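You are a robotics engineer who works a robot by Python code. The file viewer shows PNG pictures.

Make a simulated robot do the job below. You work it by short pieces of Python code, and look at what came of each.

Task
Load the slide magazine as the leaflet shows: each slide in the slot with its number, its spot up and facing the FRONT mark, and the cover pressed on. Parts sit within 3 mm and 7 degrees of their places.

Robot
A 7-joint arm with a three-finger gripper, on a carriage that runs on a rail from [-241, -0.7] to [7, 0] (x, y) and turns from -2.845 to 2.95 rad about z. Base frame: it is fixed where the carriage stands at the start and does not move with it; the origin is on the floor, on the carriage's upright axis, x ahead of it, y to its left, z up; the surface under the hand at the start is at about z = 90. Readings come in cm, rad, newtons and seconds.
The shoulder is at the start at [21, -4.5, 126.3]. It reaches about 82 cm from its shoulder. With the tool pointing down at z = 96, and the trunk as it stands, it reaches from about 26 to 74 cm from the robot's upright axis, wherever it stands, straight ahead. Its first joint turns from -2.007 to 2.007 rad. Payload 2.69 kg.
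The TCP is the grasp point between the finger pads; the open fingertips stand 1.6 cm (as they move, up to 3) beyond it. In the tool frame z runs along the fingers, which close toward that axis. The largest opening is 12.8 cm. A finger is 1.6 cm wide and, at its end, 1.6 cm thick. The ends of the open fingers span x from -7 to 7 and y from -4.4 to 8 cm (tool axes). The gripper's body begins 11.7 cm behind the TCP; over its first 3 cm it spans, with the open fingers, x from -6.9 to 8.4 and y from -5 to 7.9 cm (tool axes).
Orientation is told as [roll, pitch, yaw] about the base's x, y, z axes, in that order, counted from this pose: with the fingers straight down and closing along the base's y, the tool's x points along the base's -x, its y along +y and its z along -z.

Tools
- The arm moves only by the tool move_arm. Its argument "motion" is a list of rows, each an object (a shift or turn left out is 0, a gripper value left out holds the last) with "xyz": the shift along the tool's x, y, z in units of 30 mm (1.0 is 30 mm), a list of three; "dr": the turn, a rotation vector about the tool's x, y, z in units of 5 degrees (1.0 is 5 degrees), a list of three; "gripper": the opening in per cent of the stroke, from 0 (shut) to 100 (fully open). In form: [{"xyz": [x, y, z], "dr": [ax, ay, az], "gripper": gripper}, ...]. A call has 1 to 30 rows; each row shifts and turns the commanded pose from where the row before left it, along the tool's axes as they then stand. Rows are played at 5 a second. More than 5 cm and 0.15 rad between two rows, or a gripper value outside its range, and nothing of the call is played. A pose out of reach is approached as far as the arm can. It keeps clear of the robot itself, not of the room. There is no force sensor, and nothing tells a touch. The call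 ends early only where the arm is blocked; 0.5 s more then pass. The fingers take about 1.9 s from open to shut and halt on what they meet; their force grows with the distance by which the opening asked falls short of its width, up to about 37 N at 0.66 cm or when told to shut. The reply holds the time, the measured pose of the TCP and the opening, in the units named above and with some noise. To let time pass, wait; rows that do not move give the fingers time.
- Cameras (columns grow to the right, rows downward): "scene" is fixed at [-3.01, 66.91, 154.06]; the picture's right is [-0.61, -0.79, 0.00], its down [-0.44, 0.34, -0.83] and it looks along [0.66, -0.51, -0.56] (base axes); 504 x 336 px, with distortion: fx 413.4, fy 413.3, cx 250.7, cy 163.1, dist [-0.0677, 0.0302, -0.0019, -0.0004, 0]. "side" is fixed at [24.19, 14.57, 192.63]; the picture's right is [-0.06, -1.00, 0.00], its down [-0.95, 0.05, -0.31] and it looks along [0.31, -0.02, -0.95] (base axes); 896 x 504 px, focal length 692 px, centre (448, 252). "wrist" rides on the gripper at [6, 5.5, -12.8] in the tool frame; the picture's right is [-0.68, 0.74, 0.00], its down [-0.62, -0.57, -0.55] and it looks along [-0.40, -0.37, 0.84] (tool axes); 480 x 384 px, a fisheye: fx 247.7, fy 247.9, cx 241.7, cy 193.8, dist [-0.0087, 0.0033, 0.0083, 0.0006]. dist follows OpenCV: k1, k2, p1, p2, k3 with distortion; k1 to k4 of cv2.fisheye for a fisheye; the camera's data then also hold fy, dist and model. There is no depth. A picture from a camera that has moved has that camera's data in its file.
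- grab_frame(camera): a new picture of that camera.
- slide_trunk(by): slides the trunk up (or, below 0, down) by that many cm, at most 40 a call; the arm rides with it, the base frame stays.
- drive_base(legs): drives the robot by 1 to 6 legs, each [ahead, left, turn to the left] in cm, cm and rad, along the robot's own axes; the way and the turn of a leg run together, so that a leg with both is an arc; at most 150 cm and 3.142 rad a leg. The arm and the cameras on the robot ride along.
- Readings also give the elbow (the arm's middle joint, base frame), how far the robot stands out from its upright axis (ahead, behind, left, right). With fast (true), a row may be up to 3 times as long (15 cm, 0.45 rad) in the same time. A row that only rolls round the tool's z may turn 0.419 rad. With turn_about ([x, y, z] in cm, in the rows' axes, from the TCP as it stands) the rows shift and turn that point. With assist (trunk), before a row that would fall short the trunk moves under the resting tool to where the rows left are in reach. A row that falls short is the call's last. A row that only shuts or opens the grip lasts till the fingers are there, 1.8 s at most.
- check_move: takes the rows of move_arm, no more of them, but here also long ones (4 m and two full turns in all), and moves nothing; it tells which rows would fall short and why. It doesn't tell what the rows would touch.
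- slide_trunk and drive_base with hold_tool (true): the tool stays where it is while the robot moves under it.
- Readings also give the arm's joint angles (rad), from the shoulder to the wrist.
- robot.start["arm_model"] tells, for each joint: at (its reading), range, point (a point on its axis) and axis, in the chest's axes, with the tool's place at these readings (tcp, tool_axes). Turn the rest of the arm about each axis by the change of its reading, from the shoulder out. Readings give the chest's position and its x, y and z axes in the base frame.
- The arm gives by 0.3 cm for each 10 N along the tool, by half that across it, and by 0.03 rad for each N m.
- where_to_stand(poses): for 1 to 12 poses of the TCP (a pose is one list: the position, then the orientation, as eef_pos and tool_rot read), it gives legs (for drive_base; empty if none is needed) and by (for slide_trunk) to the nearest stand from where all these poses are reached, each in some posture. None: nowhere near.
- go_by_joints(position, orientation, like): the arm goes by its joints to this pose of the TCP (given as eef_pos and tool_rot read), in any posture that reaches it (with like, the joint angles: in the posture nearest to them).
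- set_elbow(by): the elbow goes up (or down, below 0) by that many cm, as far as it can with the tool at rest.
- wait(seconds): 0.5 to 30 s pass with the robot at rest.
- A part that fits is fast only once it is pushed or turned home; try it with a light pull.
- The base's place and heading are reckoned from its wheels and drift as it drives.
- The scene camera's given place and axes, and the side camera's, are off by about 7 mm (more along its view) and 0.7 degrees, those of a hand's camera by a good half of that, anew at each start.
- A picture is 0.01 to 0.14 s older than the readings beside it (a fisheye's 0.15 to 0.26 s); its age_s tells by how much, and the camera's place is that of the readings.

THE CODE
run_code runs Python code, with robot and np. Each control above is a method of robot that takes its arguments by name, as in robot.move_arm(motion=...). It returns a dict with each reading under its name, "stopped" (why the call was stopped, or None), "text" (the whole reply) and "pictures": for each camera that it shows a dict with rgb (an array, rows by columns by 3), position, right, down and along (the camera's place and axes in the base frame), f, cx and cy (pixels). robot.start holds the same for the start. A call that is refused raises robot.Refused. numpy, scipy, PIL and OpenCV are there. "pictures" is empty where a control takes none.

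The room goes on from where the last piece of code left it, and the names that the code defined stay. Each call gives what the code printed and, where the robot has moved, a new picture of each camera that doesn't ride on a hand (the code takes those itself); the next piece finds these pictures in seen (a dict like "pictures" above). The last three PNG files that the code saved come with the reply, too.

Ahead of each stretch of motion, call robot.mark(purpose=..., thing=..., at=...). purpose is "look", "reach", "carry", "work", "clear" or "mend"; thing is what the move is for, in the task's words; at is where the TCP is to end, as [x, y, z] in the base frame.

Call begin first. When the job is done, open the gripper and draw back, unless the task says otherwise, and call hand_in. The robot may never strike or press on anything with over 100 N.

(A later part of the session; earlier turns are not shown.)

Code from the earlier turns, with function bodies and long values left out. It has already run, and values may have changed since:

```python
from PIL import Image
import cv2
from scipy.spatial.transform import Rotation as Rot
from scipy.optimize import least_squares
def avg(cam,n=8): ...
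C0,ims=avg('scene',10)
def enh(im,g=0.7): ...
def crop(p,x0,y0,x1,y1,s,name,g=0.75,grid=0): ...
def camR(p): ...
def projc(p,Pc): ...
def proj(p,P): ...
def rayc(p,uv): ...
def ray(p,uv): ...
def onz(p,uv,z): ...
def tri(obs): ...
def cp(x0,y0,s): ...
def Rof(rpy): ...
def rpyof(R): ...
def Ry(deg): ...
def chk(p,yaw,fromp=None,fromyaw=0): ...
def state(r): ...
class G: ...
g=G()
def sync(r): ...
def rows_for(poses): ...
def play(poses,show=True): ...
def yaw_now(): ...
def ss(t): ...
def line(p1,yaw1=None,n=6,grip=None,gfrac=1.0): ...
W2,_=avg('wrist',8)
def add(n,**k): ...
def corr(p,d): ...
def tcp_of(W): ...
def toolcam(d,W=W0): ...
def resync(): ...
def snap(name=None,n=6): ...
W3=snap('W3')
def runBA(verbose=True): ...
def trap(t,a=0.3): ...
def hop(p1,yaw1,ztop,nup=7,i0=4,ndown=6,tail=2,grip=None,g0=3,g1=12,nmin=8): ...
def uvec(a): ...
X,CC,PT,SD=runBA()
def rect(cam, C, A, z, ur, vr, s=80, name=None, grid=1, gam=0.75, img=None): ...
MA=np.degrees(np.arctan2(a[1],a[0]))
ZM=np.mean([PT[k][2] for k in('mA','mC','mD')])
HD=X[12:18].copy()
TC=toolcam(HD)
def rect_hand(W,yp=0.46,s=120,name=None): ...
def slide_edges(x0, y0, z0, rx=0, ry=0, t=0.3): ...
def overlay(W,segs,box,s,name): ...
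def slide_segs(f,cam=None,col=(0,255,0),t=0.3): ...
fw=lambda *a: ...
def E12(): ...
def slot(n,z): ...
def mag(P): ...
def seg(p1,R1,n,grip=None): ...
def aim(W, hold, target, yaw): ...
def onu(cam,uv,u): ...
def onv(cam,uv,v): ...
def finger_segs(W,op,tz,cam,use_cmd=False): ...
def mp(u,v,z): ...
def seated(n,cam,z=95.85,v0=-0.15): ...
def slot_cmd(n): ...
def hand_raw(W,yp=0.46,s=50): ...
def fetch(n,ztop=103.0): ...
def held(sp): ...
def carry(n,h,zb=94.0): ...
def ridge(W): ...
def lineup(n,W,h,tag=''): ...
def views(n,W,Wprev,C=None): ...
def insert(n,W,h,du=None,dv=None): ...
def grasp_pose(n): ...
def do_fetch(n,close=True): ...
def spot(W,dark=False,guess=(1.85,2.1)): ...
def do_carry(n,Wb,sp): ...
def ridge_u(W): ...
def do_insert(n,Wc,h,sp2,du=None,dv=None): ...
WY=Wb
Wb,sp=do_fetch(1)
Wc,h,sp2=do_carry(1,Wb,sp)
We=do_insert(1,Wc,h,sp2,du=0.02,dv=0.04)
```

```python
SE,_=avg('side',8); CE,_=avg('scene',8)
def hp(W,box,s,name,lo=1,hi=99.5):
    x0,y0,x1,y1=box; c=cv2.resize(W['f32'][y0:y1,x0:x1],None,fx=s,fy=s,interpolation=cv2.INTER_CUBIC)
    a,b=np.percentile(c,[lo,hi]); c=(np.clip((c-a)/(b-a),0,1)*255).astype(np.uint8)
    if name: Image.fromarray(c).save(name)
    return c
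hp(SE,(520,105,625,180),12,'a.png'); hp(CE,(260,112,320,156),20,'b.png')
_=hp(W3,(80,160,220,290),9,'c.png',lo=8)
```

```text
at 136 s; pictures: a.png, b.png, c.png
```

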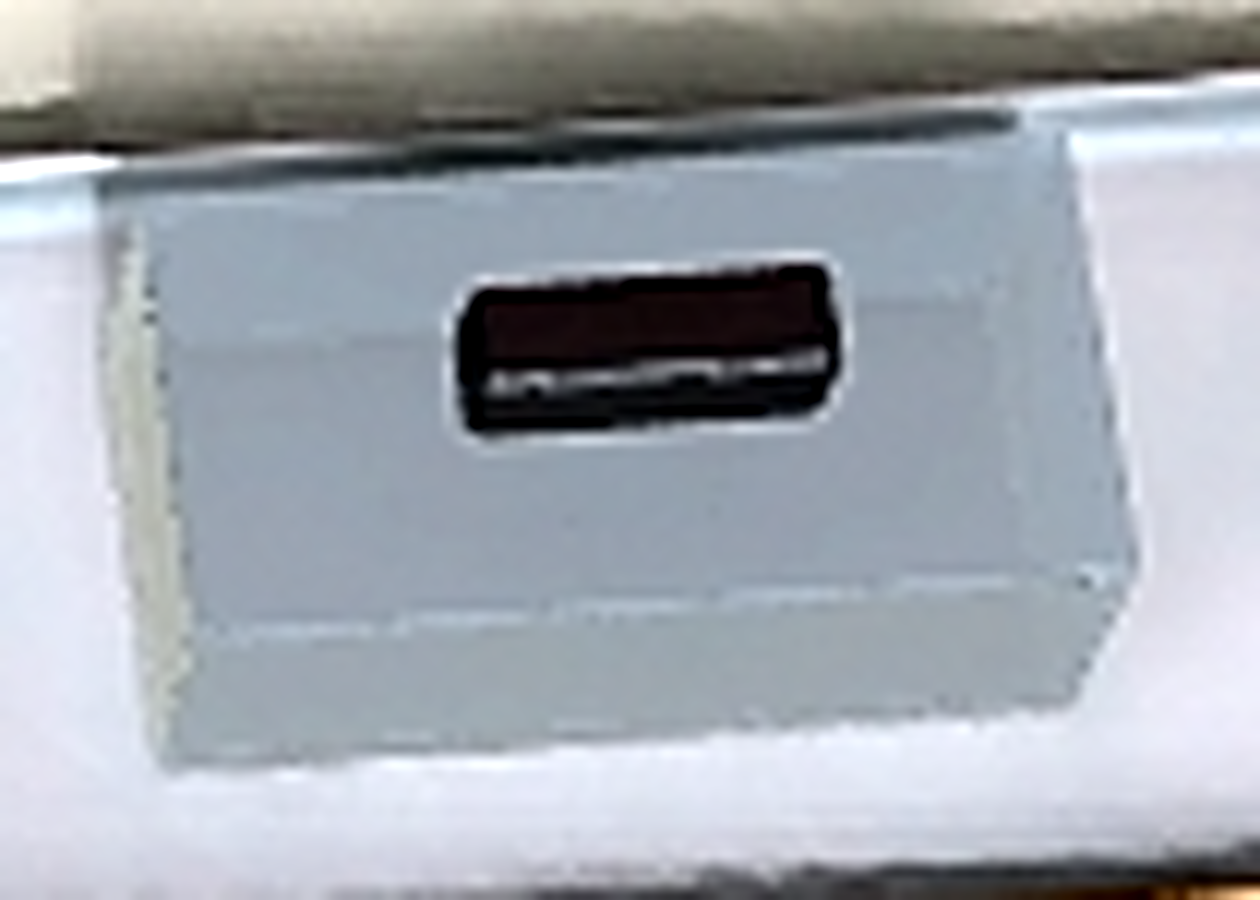

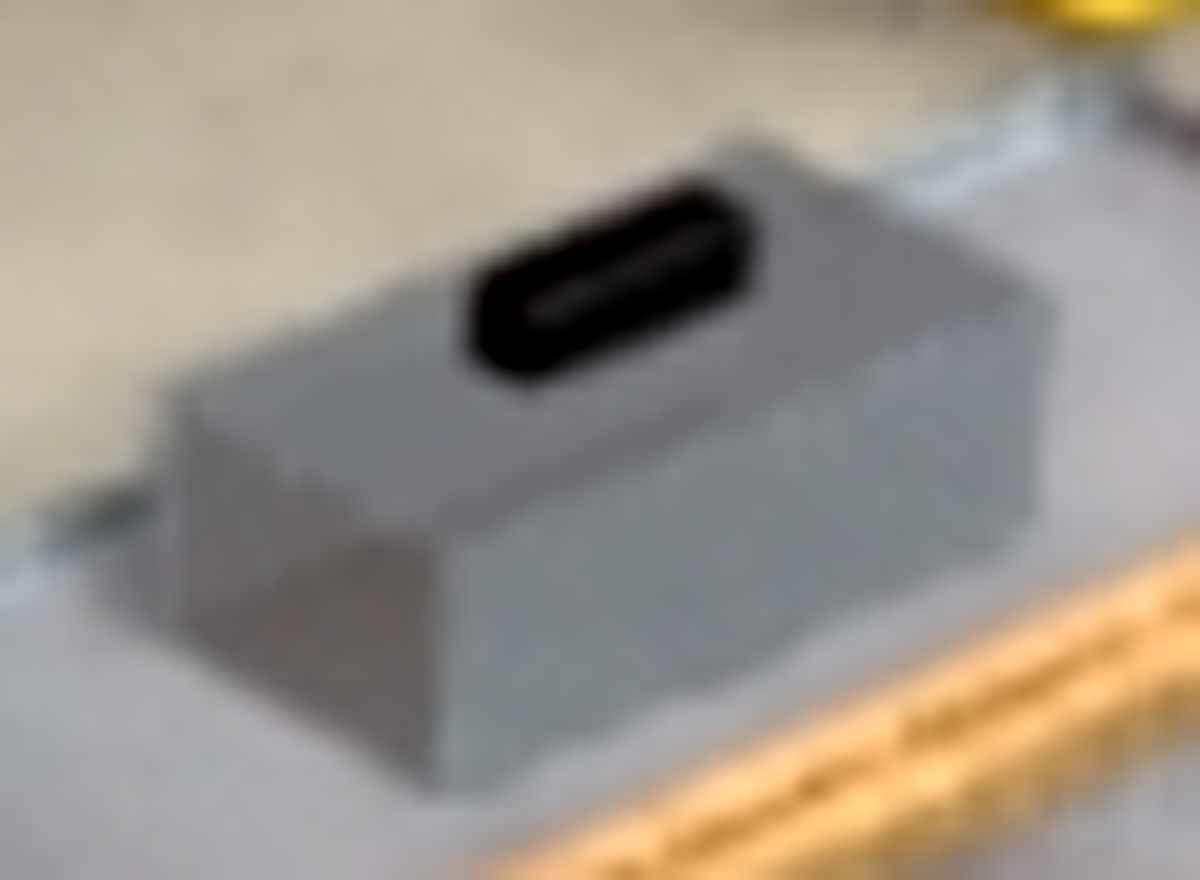

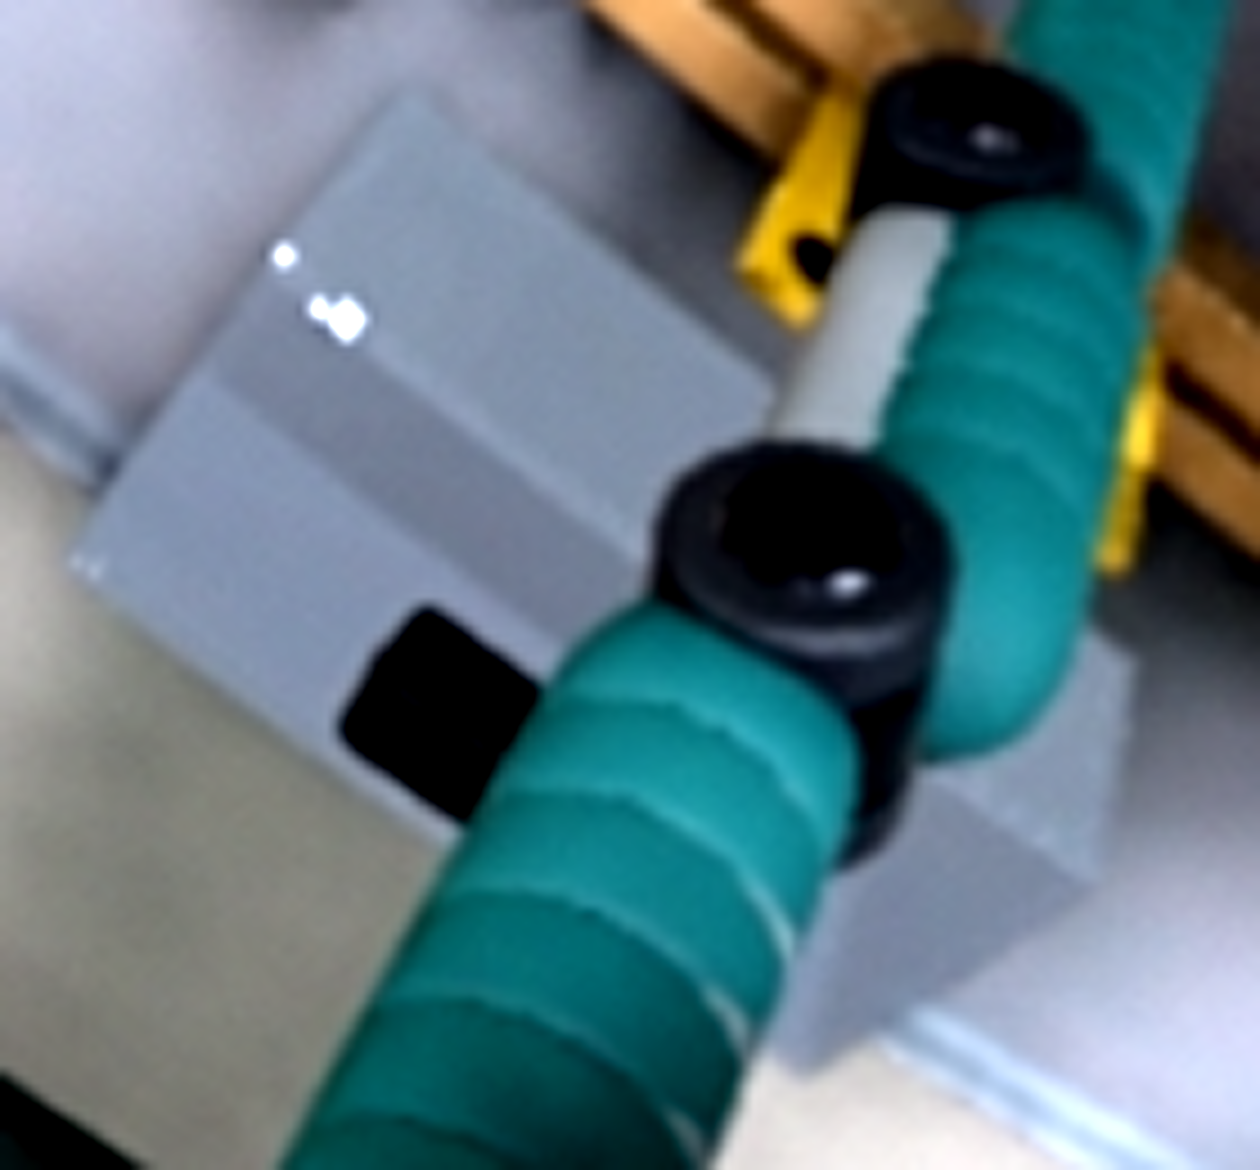

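```python
a_=cp(520,105,12); b_=cp(260,112,20); c_=cp(80,160,9); d_=cp(20,130,5)
camY=corr(WY,HD)
CO=[(CC['side'],a_,{'tNL':(197,640),'tNR':(1140,570),'tFR':(1065,118),'tFL':(133,192),'bNL':(162,773),'bNR':(1075,705),'bFL':(100,355),'TFL':(470,288),'TFR':(832,262),'TNL':(485,388),'TNR':(842,358),'BNL':(468,438),'BNR':(825,412)}),
 (CC['scene'],b_,{'tNL':(443,540),'tNR':(1060,298),'tFR':(750,130),'tFL':(168,392),'bNL':(438,800),'bNR':(1040,535),'bFL':(165,630),'TFL':(468,280),'TFR':(700,175),'TNL':(530,318),'TNR':(760,215),'BNL':(528,388),'BNR':(753,292)}),
 (CC['W3'],c_,{'tFR':(68,562),'tNR':(275,255),'bNR':(408,78),'bNL':(1138,660),'tNL':(1102,882),'tFL':(808,1078),'TFR':(335,728),'BNR':(428,600)}),
 (camY,d_,{'tFR':(397,358),'tNR':(577,117),'bNR':(658,22),'tFL':(908,723),'TFR':(607,465),'BNR':(675,377)})]
def covpt(x,k):
    cx,cy,ang,L,Wd,zb,zt,hl,hw,hz=x; A=np.array([*uvec(ang),0]); B=np.array([*uvec(ang-90),0])
    sa=1 if k[2]=='L' else -1; sb=1 if k[1]=='F' else -1
    l,w,z={'t':(L,Wd,zt),'b':(L,Wd,zb),'T':(hl,hw,hz),'B':(hl,hw,zt)}[k[0]]
    return np.array([cx,cy,z])+sa*l/2*A+sb*w/2*B
def res(x): return np.concatenate([(proj(cam,covpt(x,k))[0]-f(*uv)) for cam,f,o in CO for k,uv in o.items()])
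s=least_squares(res,[72.9,-7.6,91.2,12.3,6.4,90.3,94.3,4.5,1.3,95.5],loss='soft_l1',f_scale=.5); CV=s.x
print(CV,np.sqrt(np.diag(np.linalg.inv(s.jac.T@s.jac)))*.4,np.sqrt((res(CV)**2).mean()))
def boxsegs(cam,f,t,b,col):
    K=['NL','NR','FR','FL']; S=[]
    for i in range(4):
        S+=[(cam,f(t+K[i]),f(t+K[(i+1)%4]),col),(cam,f(b+K[i]),f(b+K[(i+1)%4]),col),(cam,f(t+K[i]),f(b+K[i]),col)]
    return S
f=lambda k: covpt(CV,k)
overlay(WY,boxsegs(camY,f,'t','b',(255,0,0))+boxsegs(camY,f,'T','B',(0,255,0)),(80,125,240,290),7,'a.png')
# magazine model: base block, rim
def magsegs(cam,u0=0,v0=-0.1,L=12.2,Wd=6.3,zl=92.35,Li=11.6,Wi=5.75):
    def f(k):
        l,w,z={'t':(L,Wd,zl),'b':(L,Wd,90.6),'T':(Li,Wi,ZM),'B':(Li,Wi,zl)}[k[0]]
        return mp(u0+(l/2 if k[2]=='L' else -l/2),v0+(w/2 if k[1]=='F' else -w/2),z)
    return boxsegs(cam,f,'t','b',(255,0,0))+boxsegs(cam,f,'T','B',(0,255,0))
A=overlay(W3,magsegs(CC['W3']),(380,265,445,330),12,None); B=overlay(W2,magsegs(CC['W2']),(370,245,435,310),12,None)
Image.fromarray(np.hstack([A,B])).save('b.png')
_=overlay(C0,magsegs(CC['scene']),(145,215,230,275),16,'c.png')
```

```text
[73.02 -7.61 91.37 12.34  6.39 90.16 94.33  4.72  1.34 95.76] [0.03 0.01 0.15 0.03 0.04 0.06 0.03 0.04 0.05 0.05] 0.5331933322634144
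at 136 s; pictures: a.png, b.png, c.png
```

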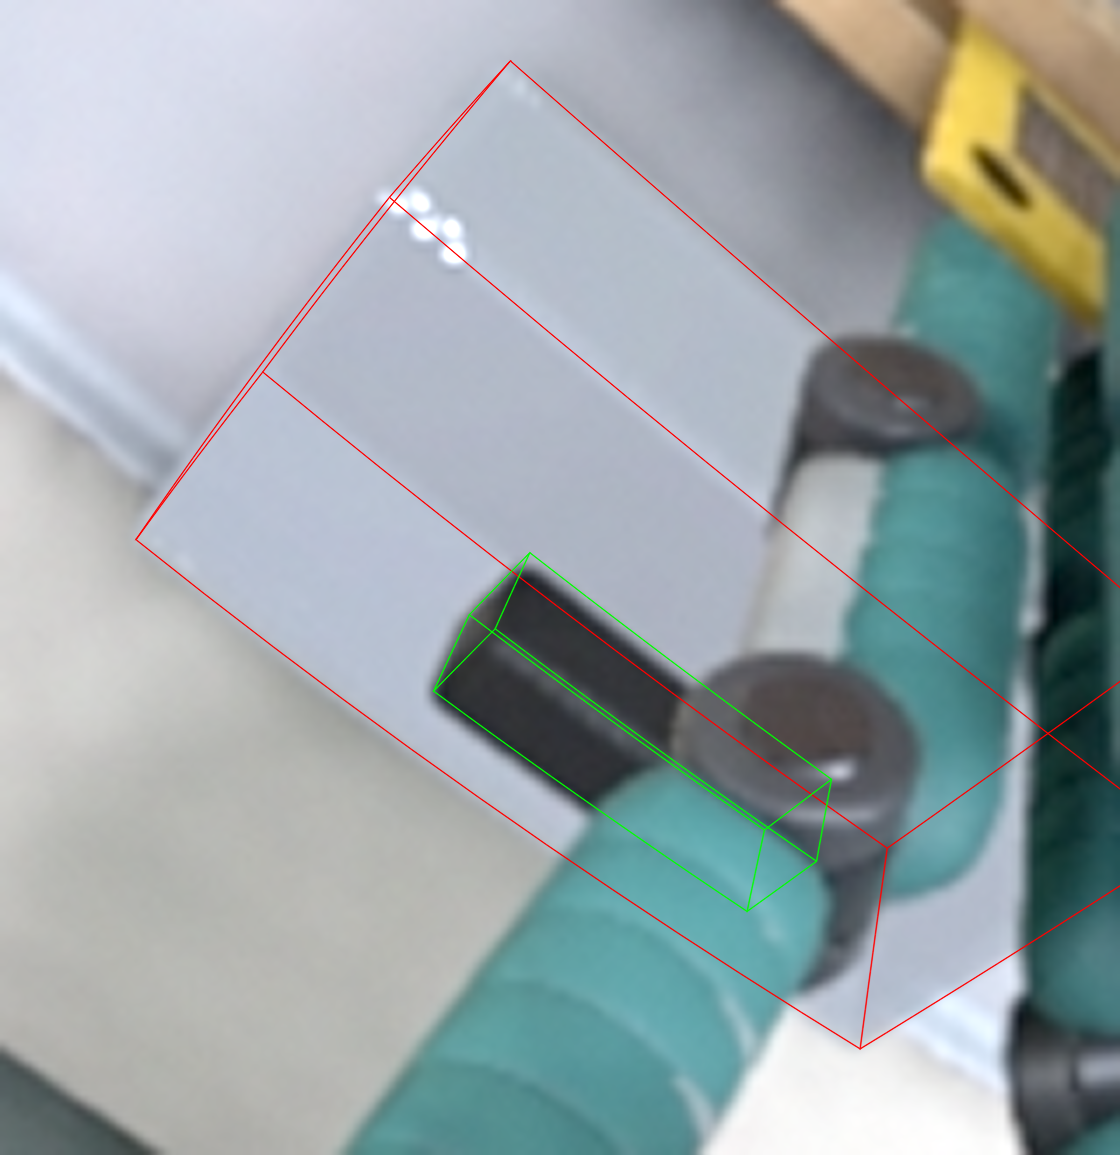

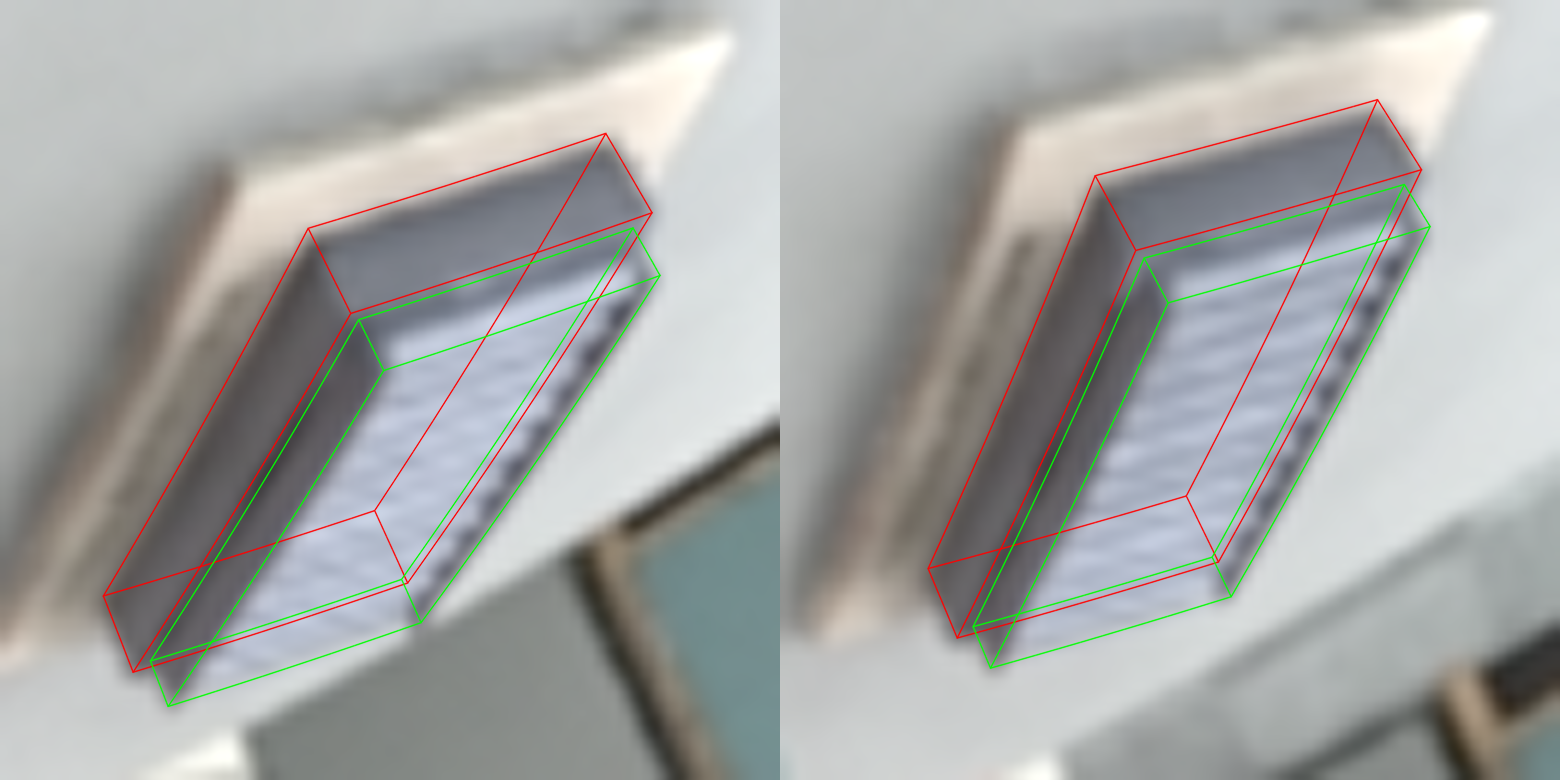

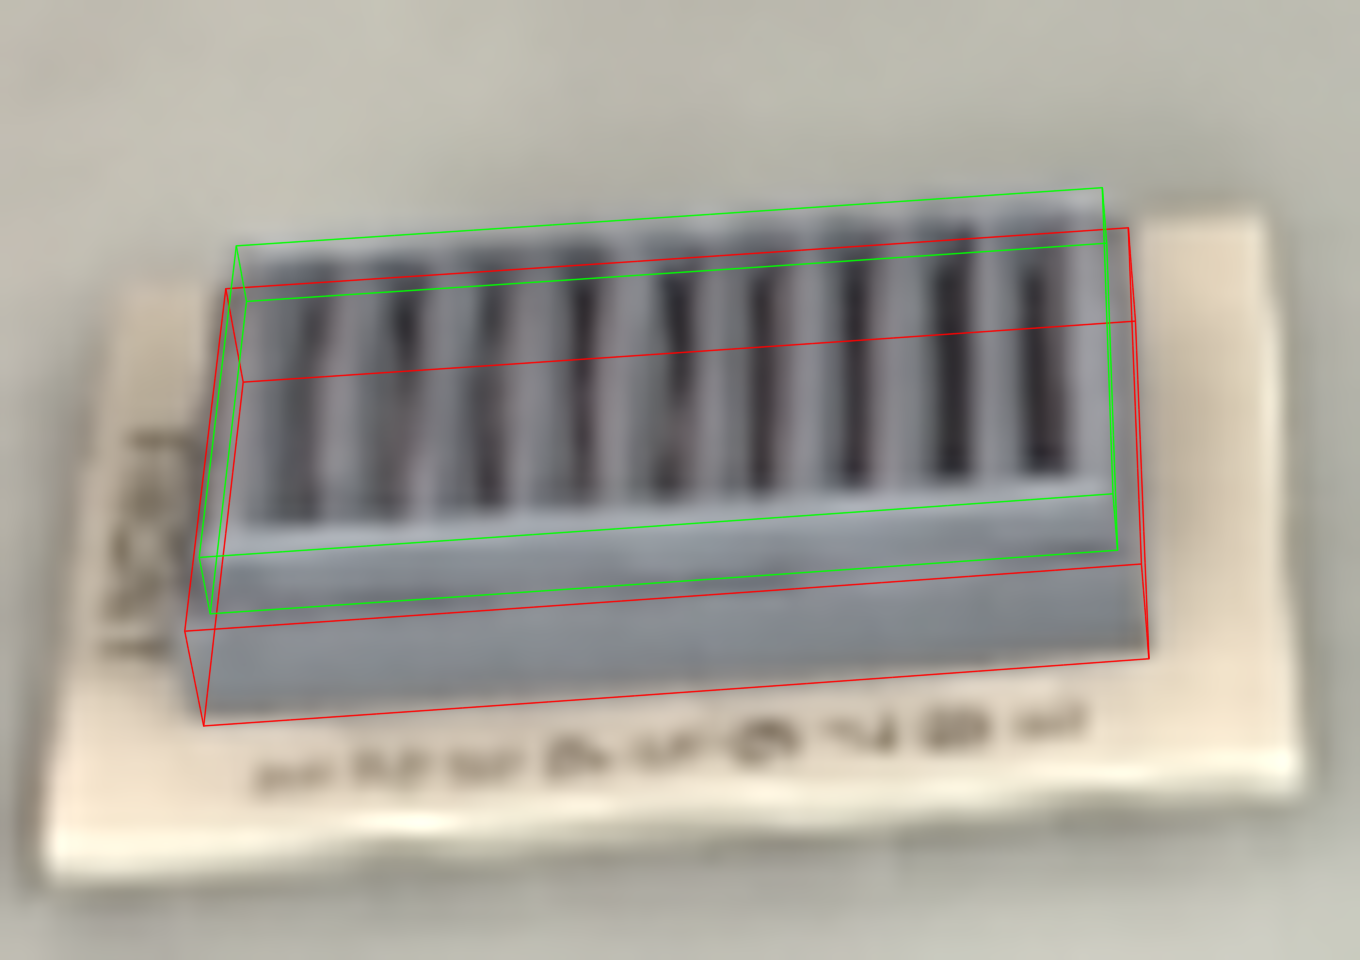

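```python
CY=91.35
tgt=np.array([*(CV[:2]-0.47*uvec(CY+90)),97.55])
P=hop(tgt,CY,103.5,nup=5,i0=2,ndown=8,tail=4,grip=37,g0=2,g1=12)
ck=robot.check_move(motion=rows_for(P))['text']; print(len(P),ck,tgt); assert ck.startswith('every row')
robot.mark(purpose='reach',thing='cover',at=[float(v) for v in tgt])
r=play(P)
Wa=snap(n=8); cam=corr(Wa,HD)
overlay(Wa,boxsegs(cam,f,'t','b',(255,0,0))+boxsegs(cam,f,'T','B',(0,255,0)),(130,40,390,300),5,'a.png')
Sa,_=avg('side',5); Ca,_=avg('scene',5); SF,CF=Sa,Ca
s=sum([seated(k,CC['side']) for k in range(9,0,-1)],[]); c=sum([seated(k,CC['scene']) for k in range(9,0,-1)],[])
Image.fromarray(np.hstack([overlay(Sa,s,(215,230,335,330),7,None),overlay(Ca,c,(150,205,230,275),10,None)])).save('b.png')
_=crop(Ca,255,85,325,160,14,'c.png')
```

```text
27 every row is in reach [73.49 -7.6  97.55]
t 141.2 pos [73.58, -7.53, 97.79] cmd [73.49 -7.6  97.55] rot [-0.002, 0.0, 1.594] cmd [0.0, 0.0, 1.594] open 4.68 stopped None 
  q [0.311, -0.253, 1.084, 1.218, -0.262, 0.979, -1.911] chest [5.97, -0.02, 128.45]
cam-derived tcp [73.57 -7.59 97.87] [-0.0008, 0.0029, 1.5959] minus cmd [0.08 0.01 0.32]
at 141 s; pictures: scene, side, a.png, b.png, c.png
```

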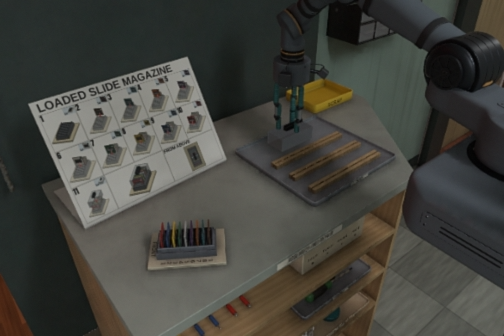

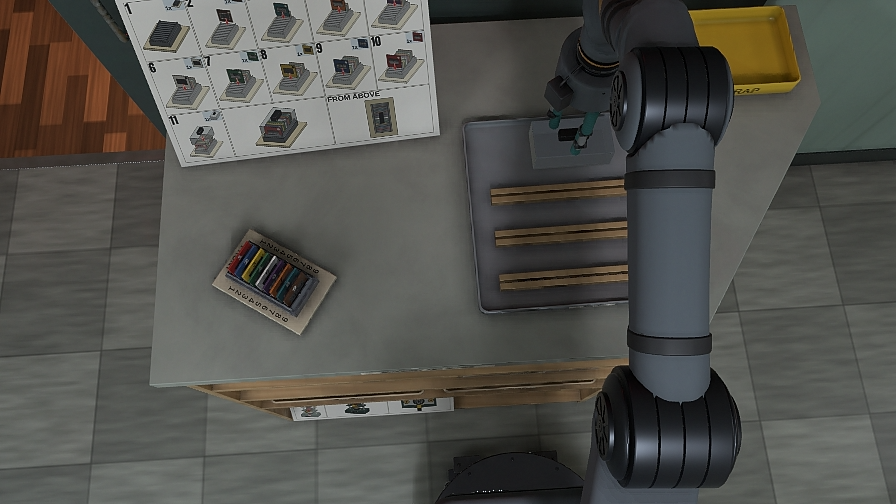

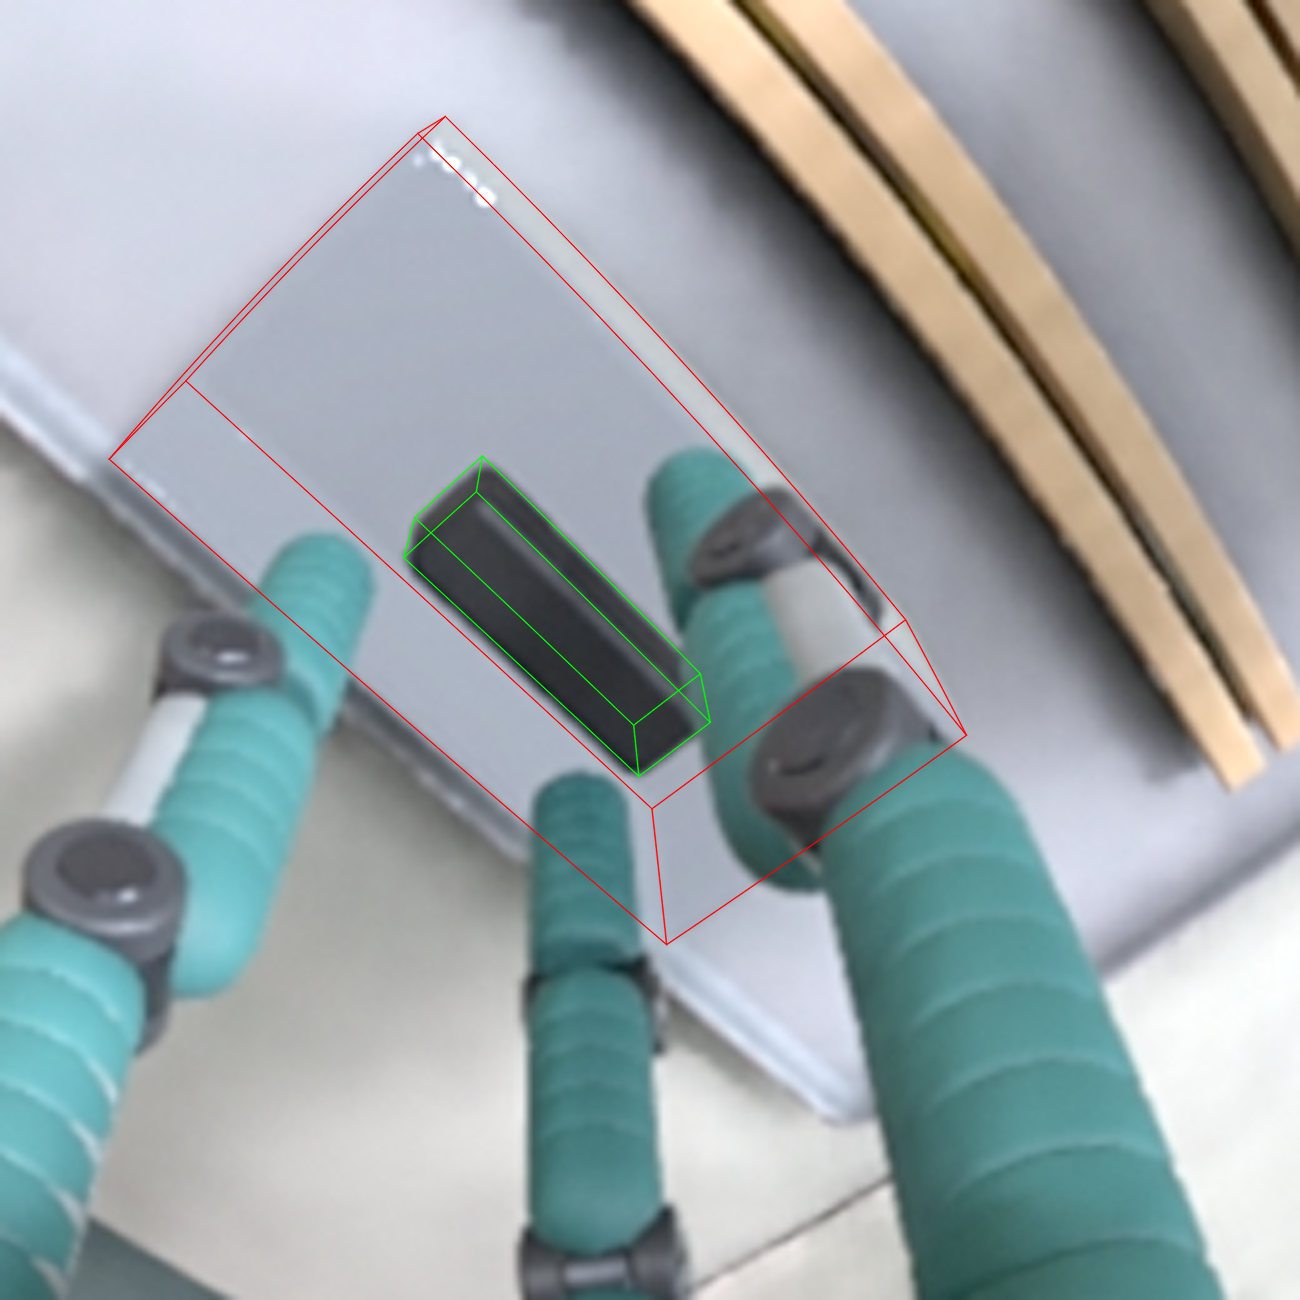

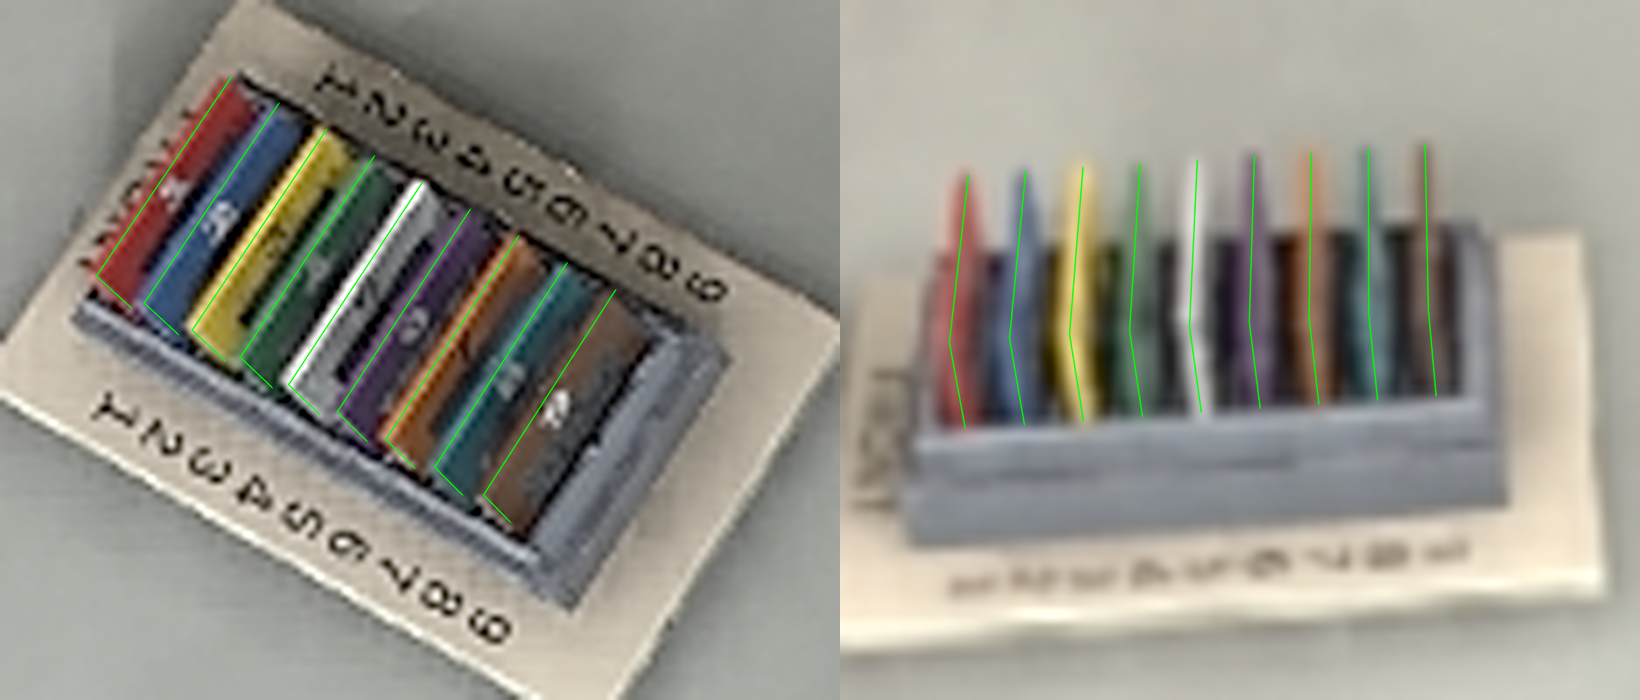

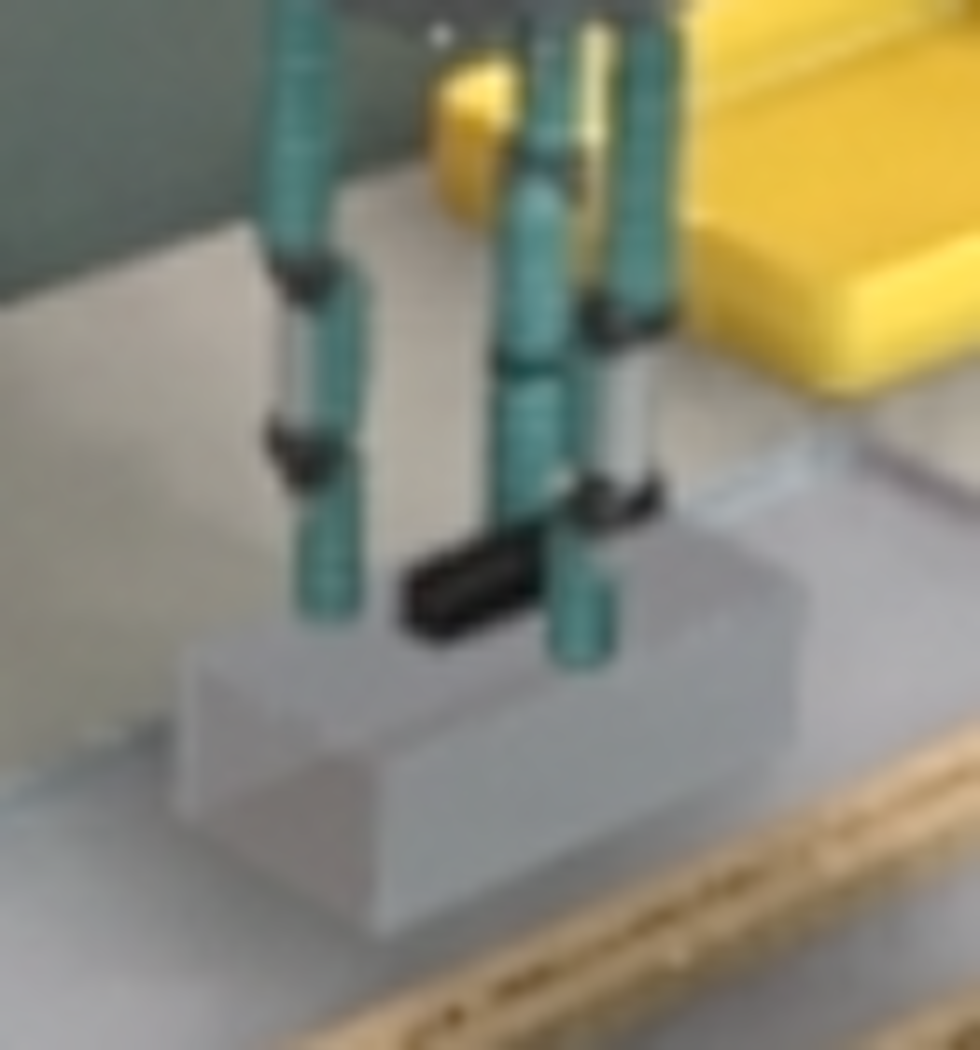

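```python
P=seg(g.p+[-0.05,0,-0.25],g.R,2,grip=27)
r=play(P); Wa2=snap(n=5)
```

```text
t 141.9 pos [73.51, -7.52, 97.81] cmd [73.44 -7.6  97.3 ] rot [-0.002, 0.0, 1.594] cmd [0.0, 0.0, 1.594] open 3.43 stopped None 
  q [0.311, -0.253, 1.086, 1.216, -0.26, 0.981, -1.911] chest [5.86, 0.12, 128.31]
cam-derived tcp [73.39 -7.56 97.75] [-0.0004, 0.0009, 1.5935] minus cmd [-0.05  0.04  0.45]
at 142 s; pictures: scene, side
```

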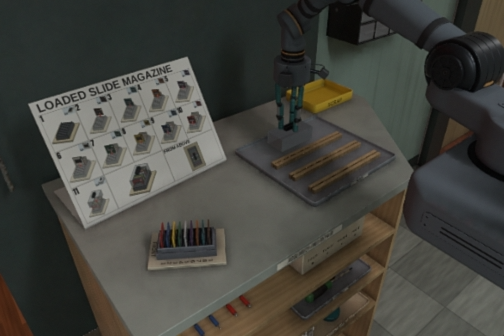

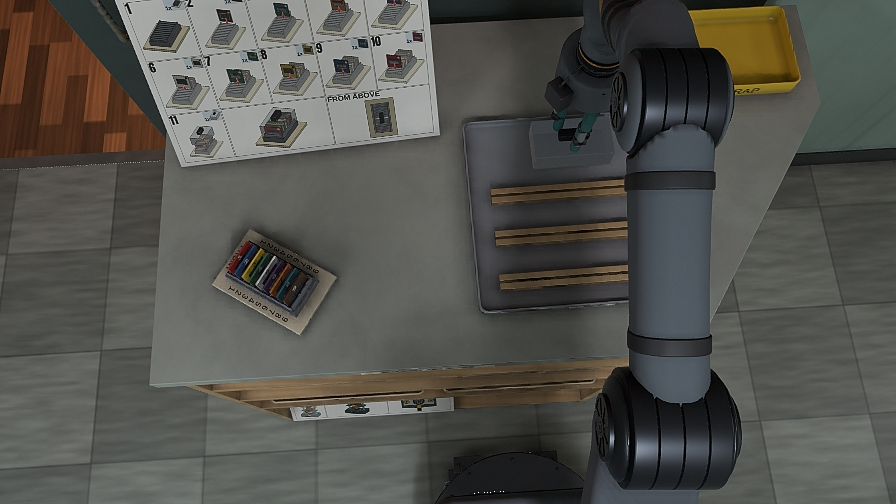

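```python
q=np.array([g.p[0],g.p[1],97.85])
r=play([(q,g.R,None),(q,g.R,0)])
Wb=snap(n=10); cam=corr(Wb,HD)
overlay(Wb,boxsegs(cam,f,'t','b',(255,0,0))+boxsegs(cam,f,'T','B',(0,255,0)),(130,40,390,300),5,'a.png')
_=hp(Wb,(130,40,390,300),5,'b.png',lo=25)
```

```text
t 142.8 pos [73.5, -7.45, 97.81] cmd [73.44 -7.6  97.85] rot [0.004, -0.001, 1.594] cmd [0.0, 0.0, 1.594] open 2.61 stopped None 
  q [0.311, -0.251, 1.082, 1.22, -0.262, 0.983, -1.913] chest [6.15, 0.02, 128.28]
cam-derived tcp [73.41 -7.8  97.82] [0.0038, 0.0004, 1.5937] minus cmd [-0.02 -0.2  -0.03]
at 143 s; pictures: scene, side, a.png, b.png
```

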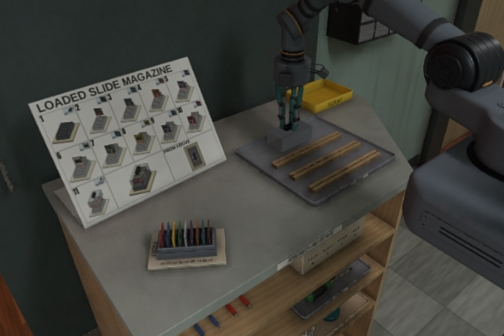

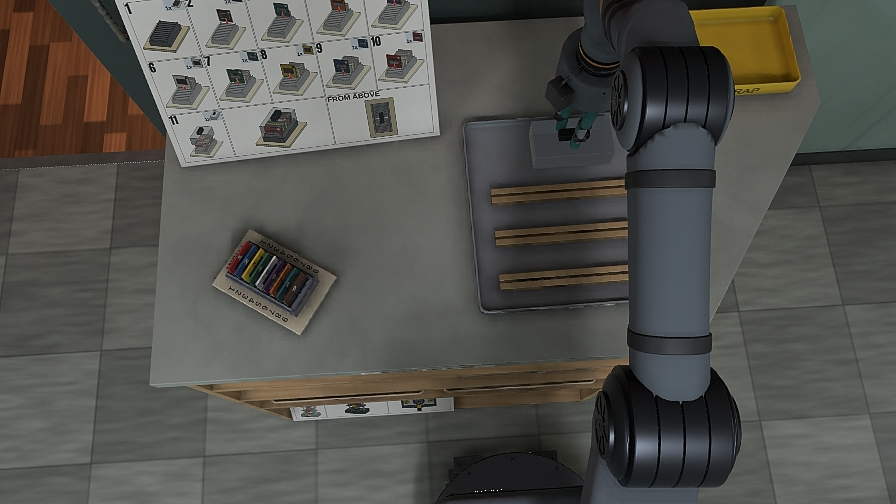

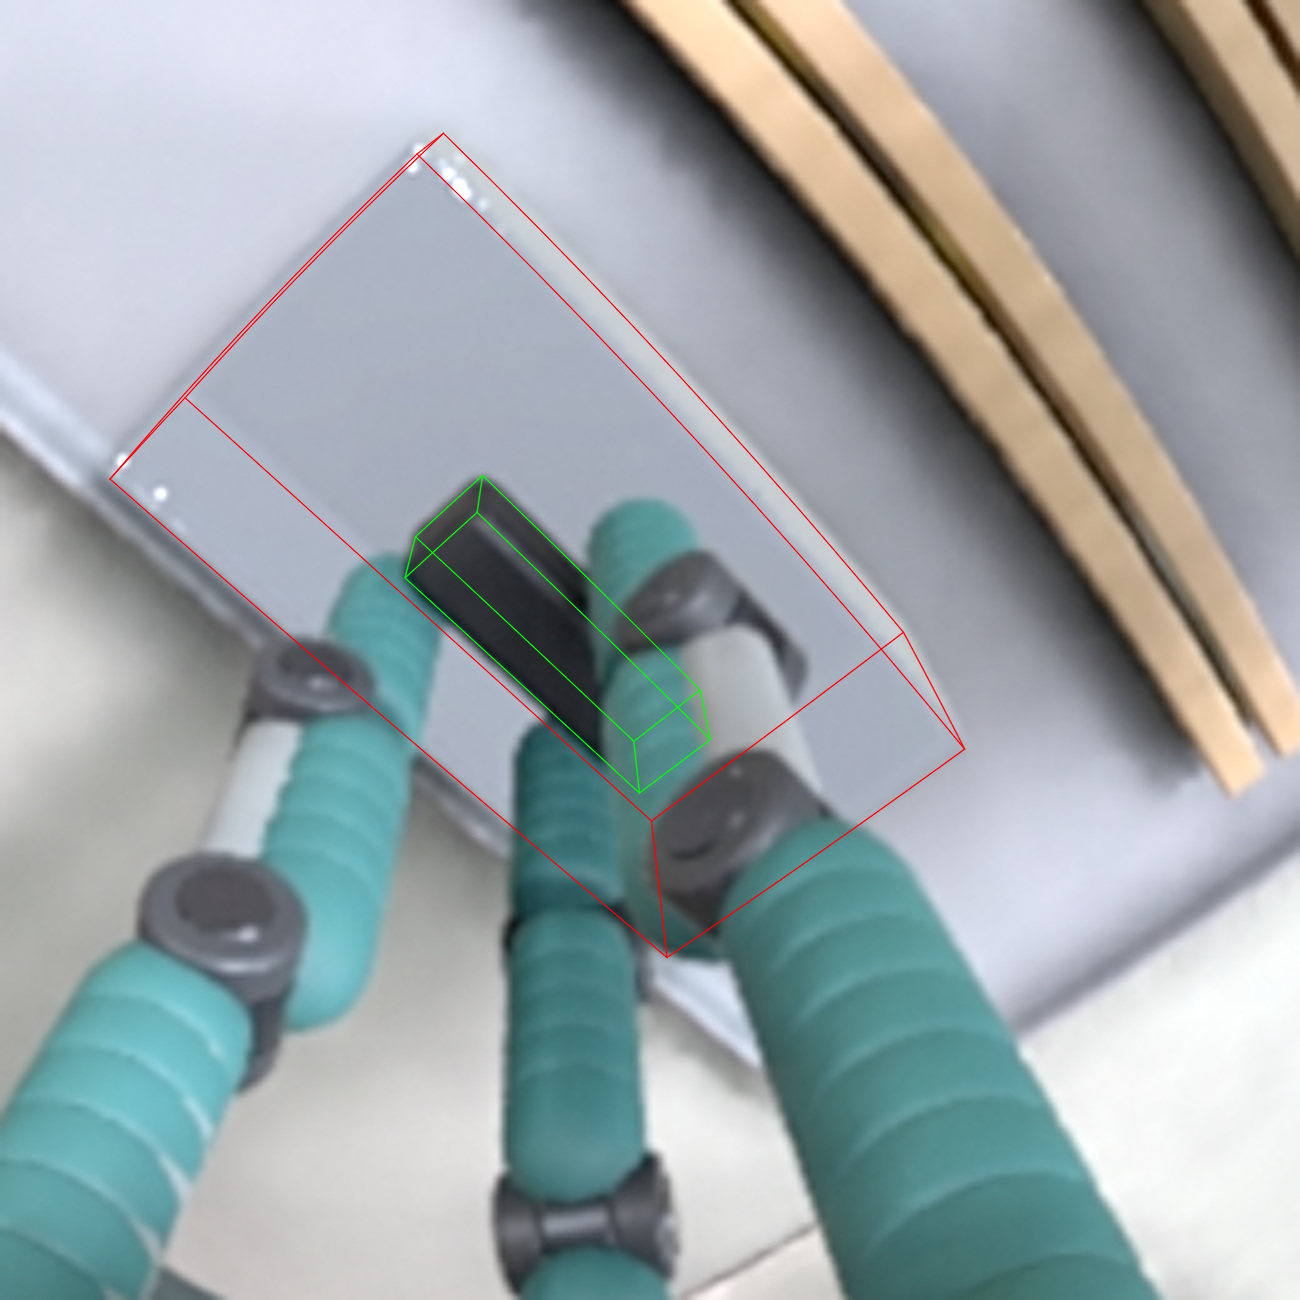

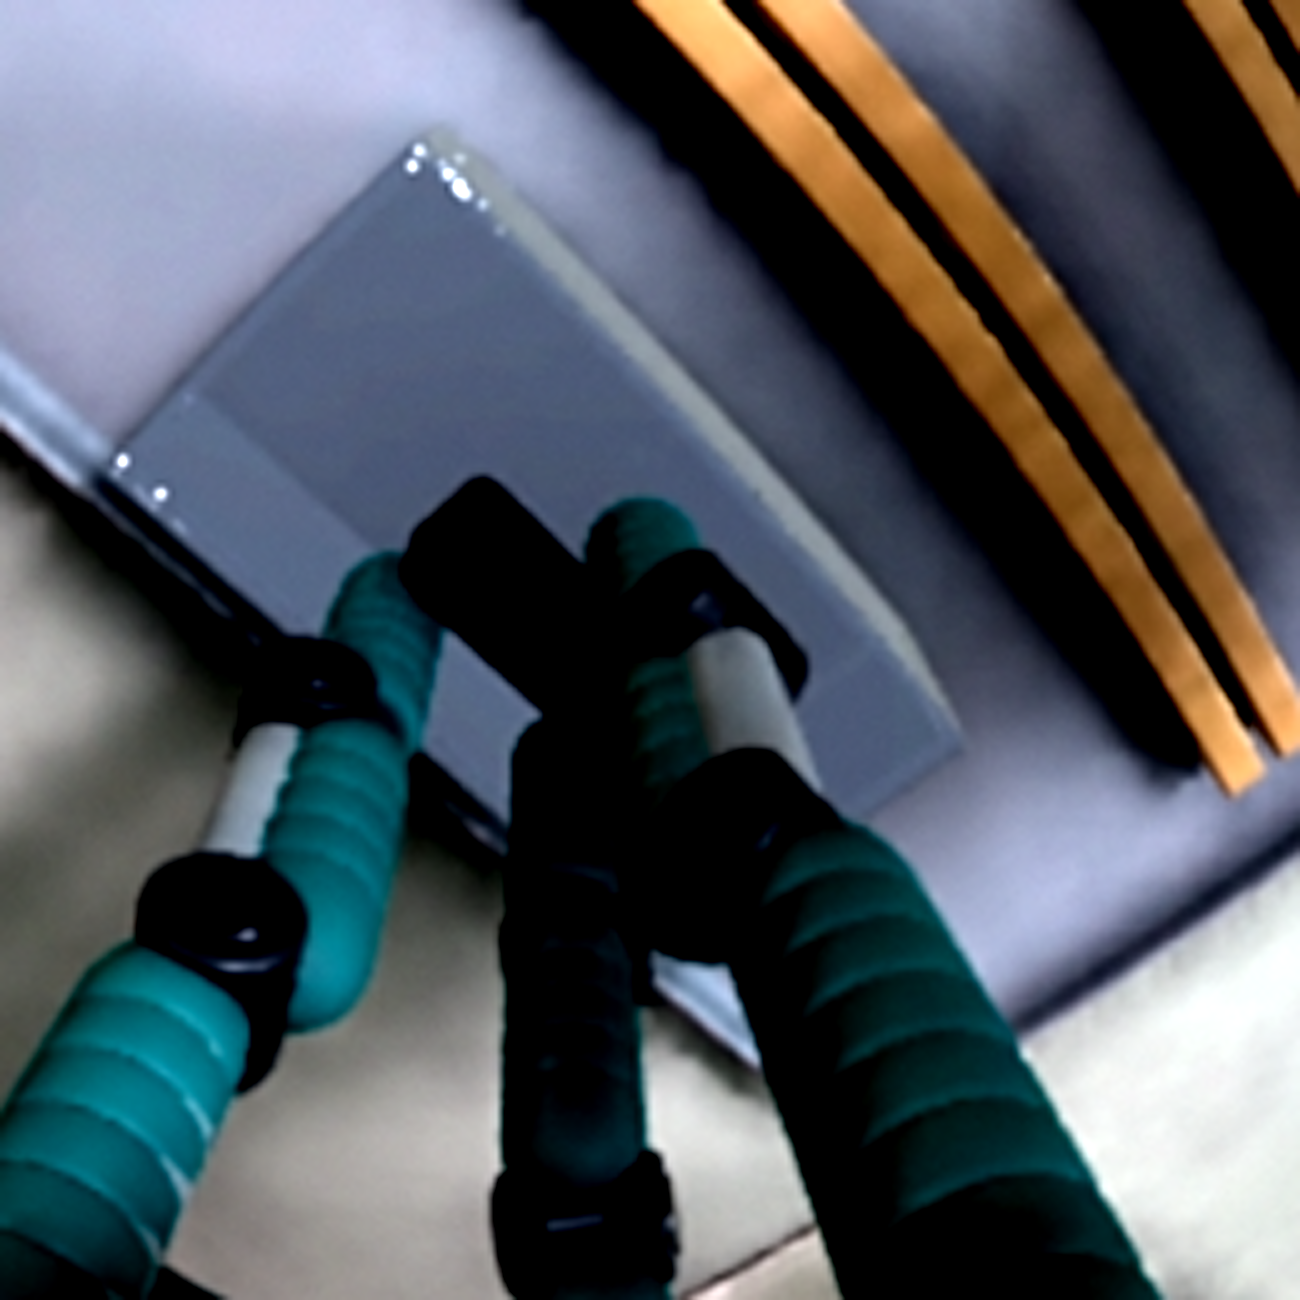

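```python
k_=cp(130,40,5)
HO={'tFR':(105,478),'tNR':(412,148),'bNR':(440,122),'tNL':(963,745),'bNL':(903,625),'TFR':(398,572),'BNR':(483,473)}
def hcov(x,k):
    # cover corner in the tool frame: x = cx,cy,z of lid top,rx,ry,rz,L,W,H
    l,w,z={'t':(x[6],x[7],0),'b':(x[6],x[7],x[8]),'T':(4.8,1.56,-1.45),'B':(4.8,1.56,0)}[k[0]]
    v=np.array([l/2*(1 if k[2]=='R' else -1),w/2*(1 if k[1]=='N' else -1),z])
    return np.array(x[:3])+Rot.from_rotvec(x[3:6]).apply(v)
x0=np.array([0,0.53,3.48,0,0,0,12.34,6.39,4.1]); sg=np.array([.3,.06,.1,.006,.006,.01,.05,.05,.08])
def res(x): return np.concatenate([(proj(TC,hcov(x,k))[0]-k_(*uv))/.6 for k,uv in HO.items()]+[(x-x0)/sg])
s=least_squares(res,x0); HC=s.x; np.set_printoptions(precision=3); print(HC,np.sqrt(np.diag(np.linalg.inv(s.jac.T@s.jac)))); print(res(HC)[:14]*.6); np.set_printoptions(precision=2)
hb=HC[:3]+Rot.from_rotvec(HC[3:6]).apply([0,0,HC[8]]); print('bottom centre in hand',hb)
# magazine centre in command space: slot 5 as used for the slides
cen=np.array([*slot_cmd(5),96.7]); print(cen,mag(cen))
yawC=MA+np.degrees(HC[5])
tgt=cen-Ry(yawC)@hb
P=hop(tgt,yawC,106.8,nup=8,i0=4,ndown=7,tail=2)
for q,Q,gr in P[:8]+P[-9:]: print(q,np.degrees(rpyof(Q)[2]).round(1),mag(q+Q@hb))
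print(len(P),robot.check_move(motion=rows_for(P))['text'])
```

```text
[-0.122  0.429  3.444 -0.     0.007 -0.003 12.349  6.399  4.147] [0.024 0.026 0.064 0.005 0.005 0.003 0.041 0.038 0.068]
[ 0.173 -0.447  0.266 -0.086 -0.     0.841  0.489 -0.246  0.207  0.294 -0.639  1.186  0.171 -1.875]
bottom centre in hand [-0.09  0.43  7.59]
[53.58 39.59 96.7 ] [-0.12 -0.3  96.7 ]
[73.44 -7.6  98.23] 91.4 [-29.36 -42.03  90.64]
[73.44 -7.6  99.25] 91.4 [-29.36 -42.03  91.66]
[ 73.44  -7.6  100.68] 91.4 [-29.36 -42.03  93.09]
[ 73.44  -7.6  102.32] 91.4 [-29.36 -42.03  94.73]
[ 73.38  -7.46 103.97] 91.3 [-29.28 -41.91  96.38]
[ 73.01  -6.58 105.4 ] 90.6 [-28.73 -41.13  97.81]
[ 72.15  -4.52 106.42] 89.1 [-27.44 -39.29  98.82]
[ 70.82  -1.33 106.8 ] 86.8 [-25.46 -36.45  99.21]
[ 59.67  25.42 106.8 ] 67.3 [ -8.77 -12.63  99.21]
[ 58.07  29.25 106.8 ] 64.5 [-6.38 -9.22 99.21]
[ 56.5   33.02 106.66] 61.8 [-4.03 -5.87 99.07]
[ 55.17  36.2  106.3 ] 59.5 [-2.04 -3.04 98.71]
[ 54.31  38.26 105.81] 58.0 [-0.75 -1.21 98.22]
[ 53.94  39.15 105.28] 57.3 [-0.2  -0.43 97.69]
[ 53.89  39.28 104.79] 57.2 [-0.12 -0.3  97.2 ]
[ 53.89  39.28 104.43] 57.2 [-0.12 -0.3  96.84]
[ 53.89  39.28 104.29] 57.2 [-0.12 -0.3  96.7 ]
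23 every row is in reach
at 143 s; pictures: scene, side
```

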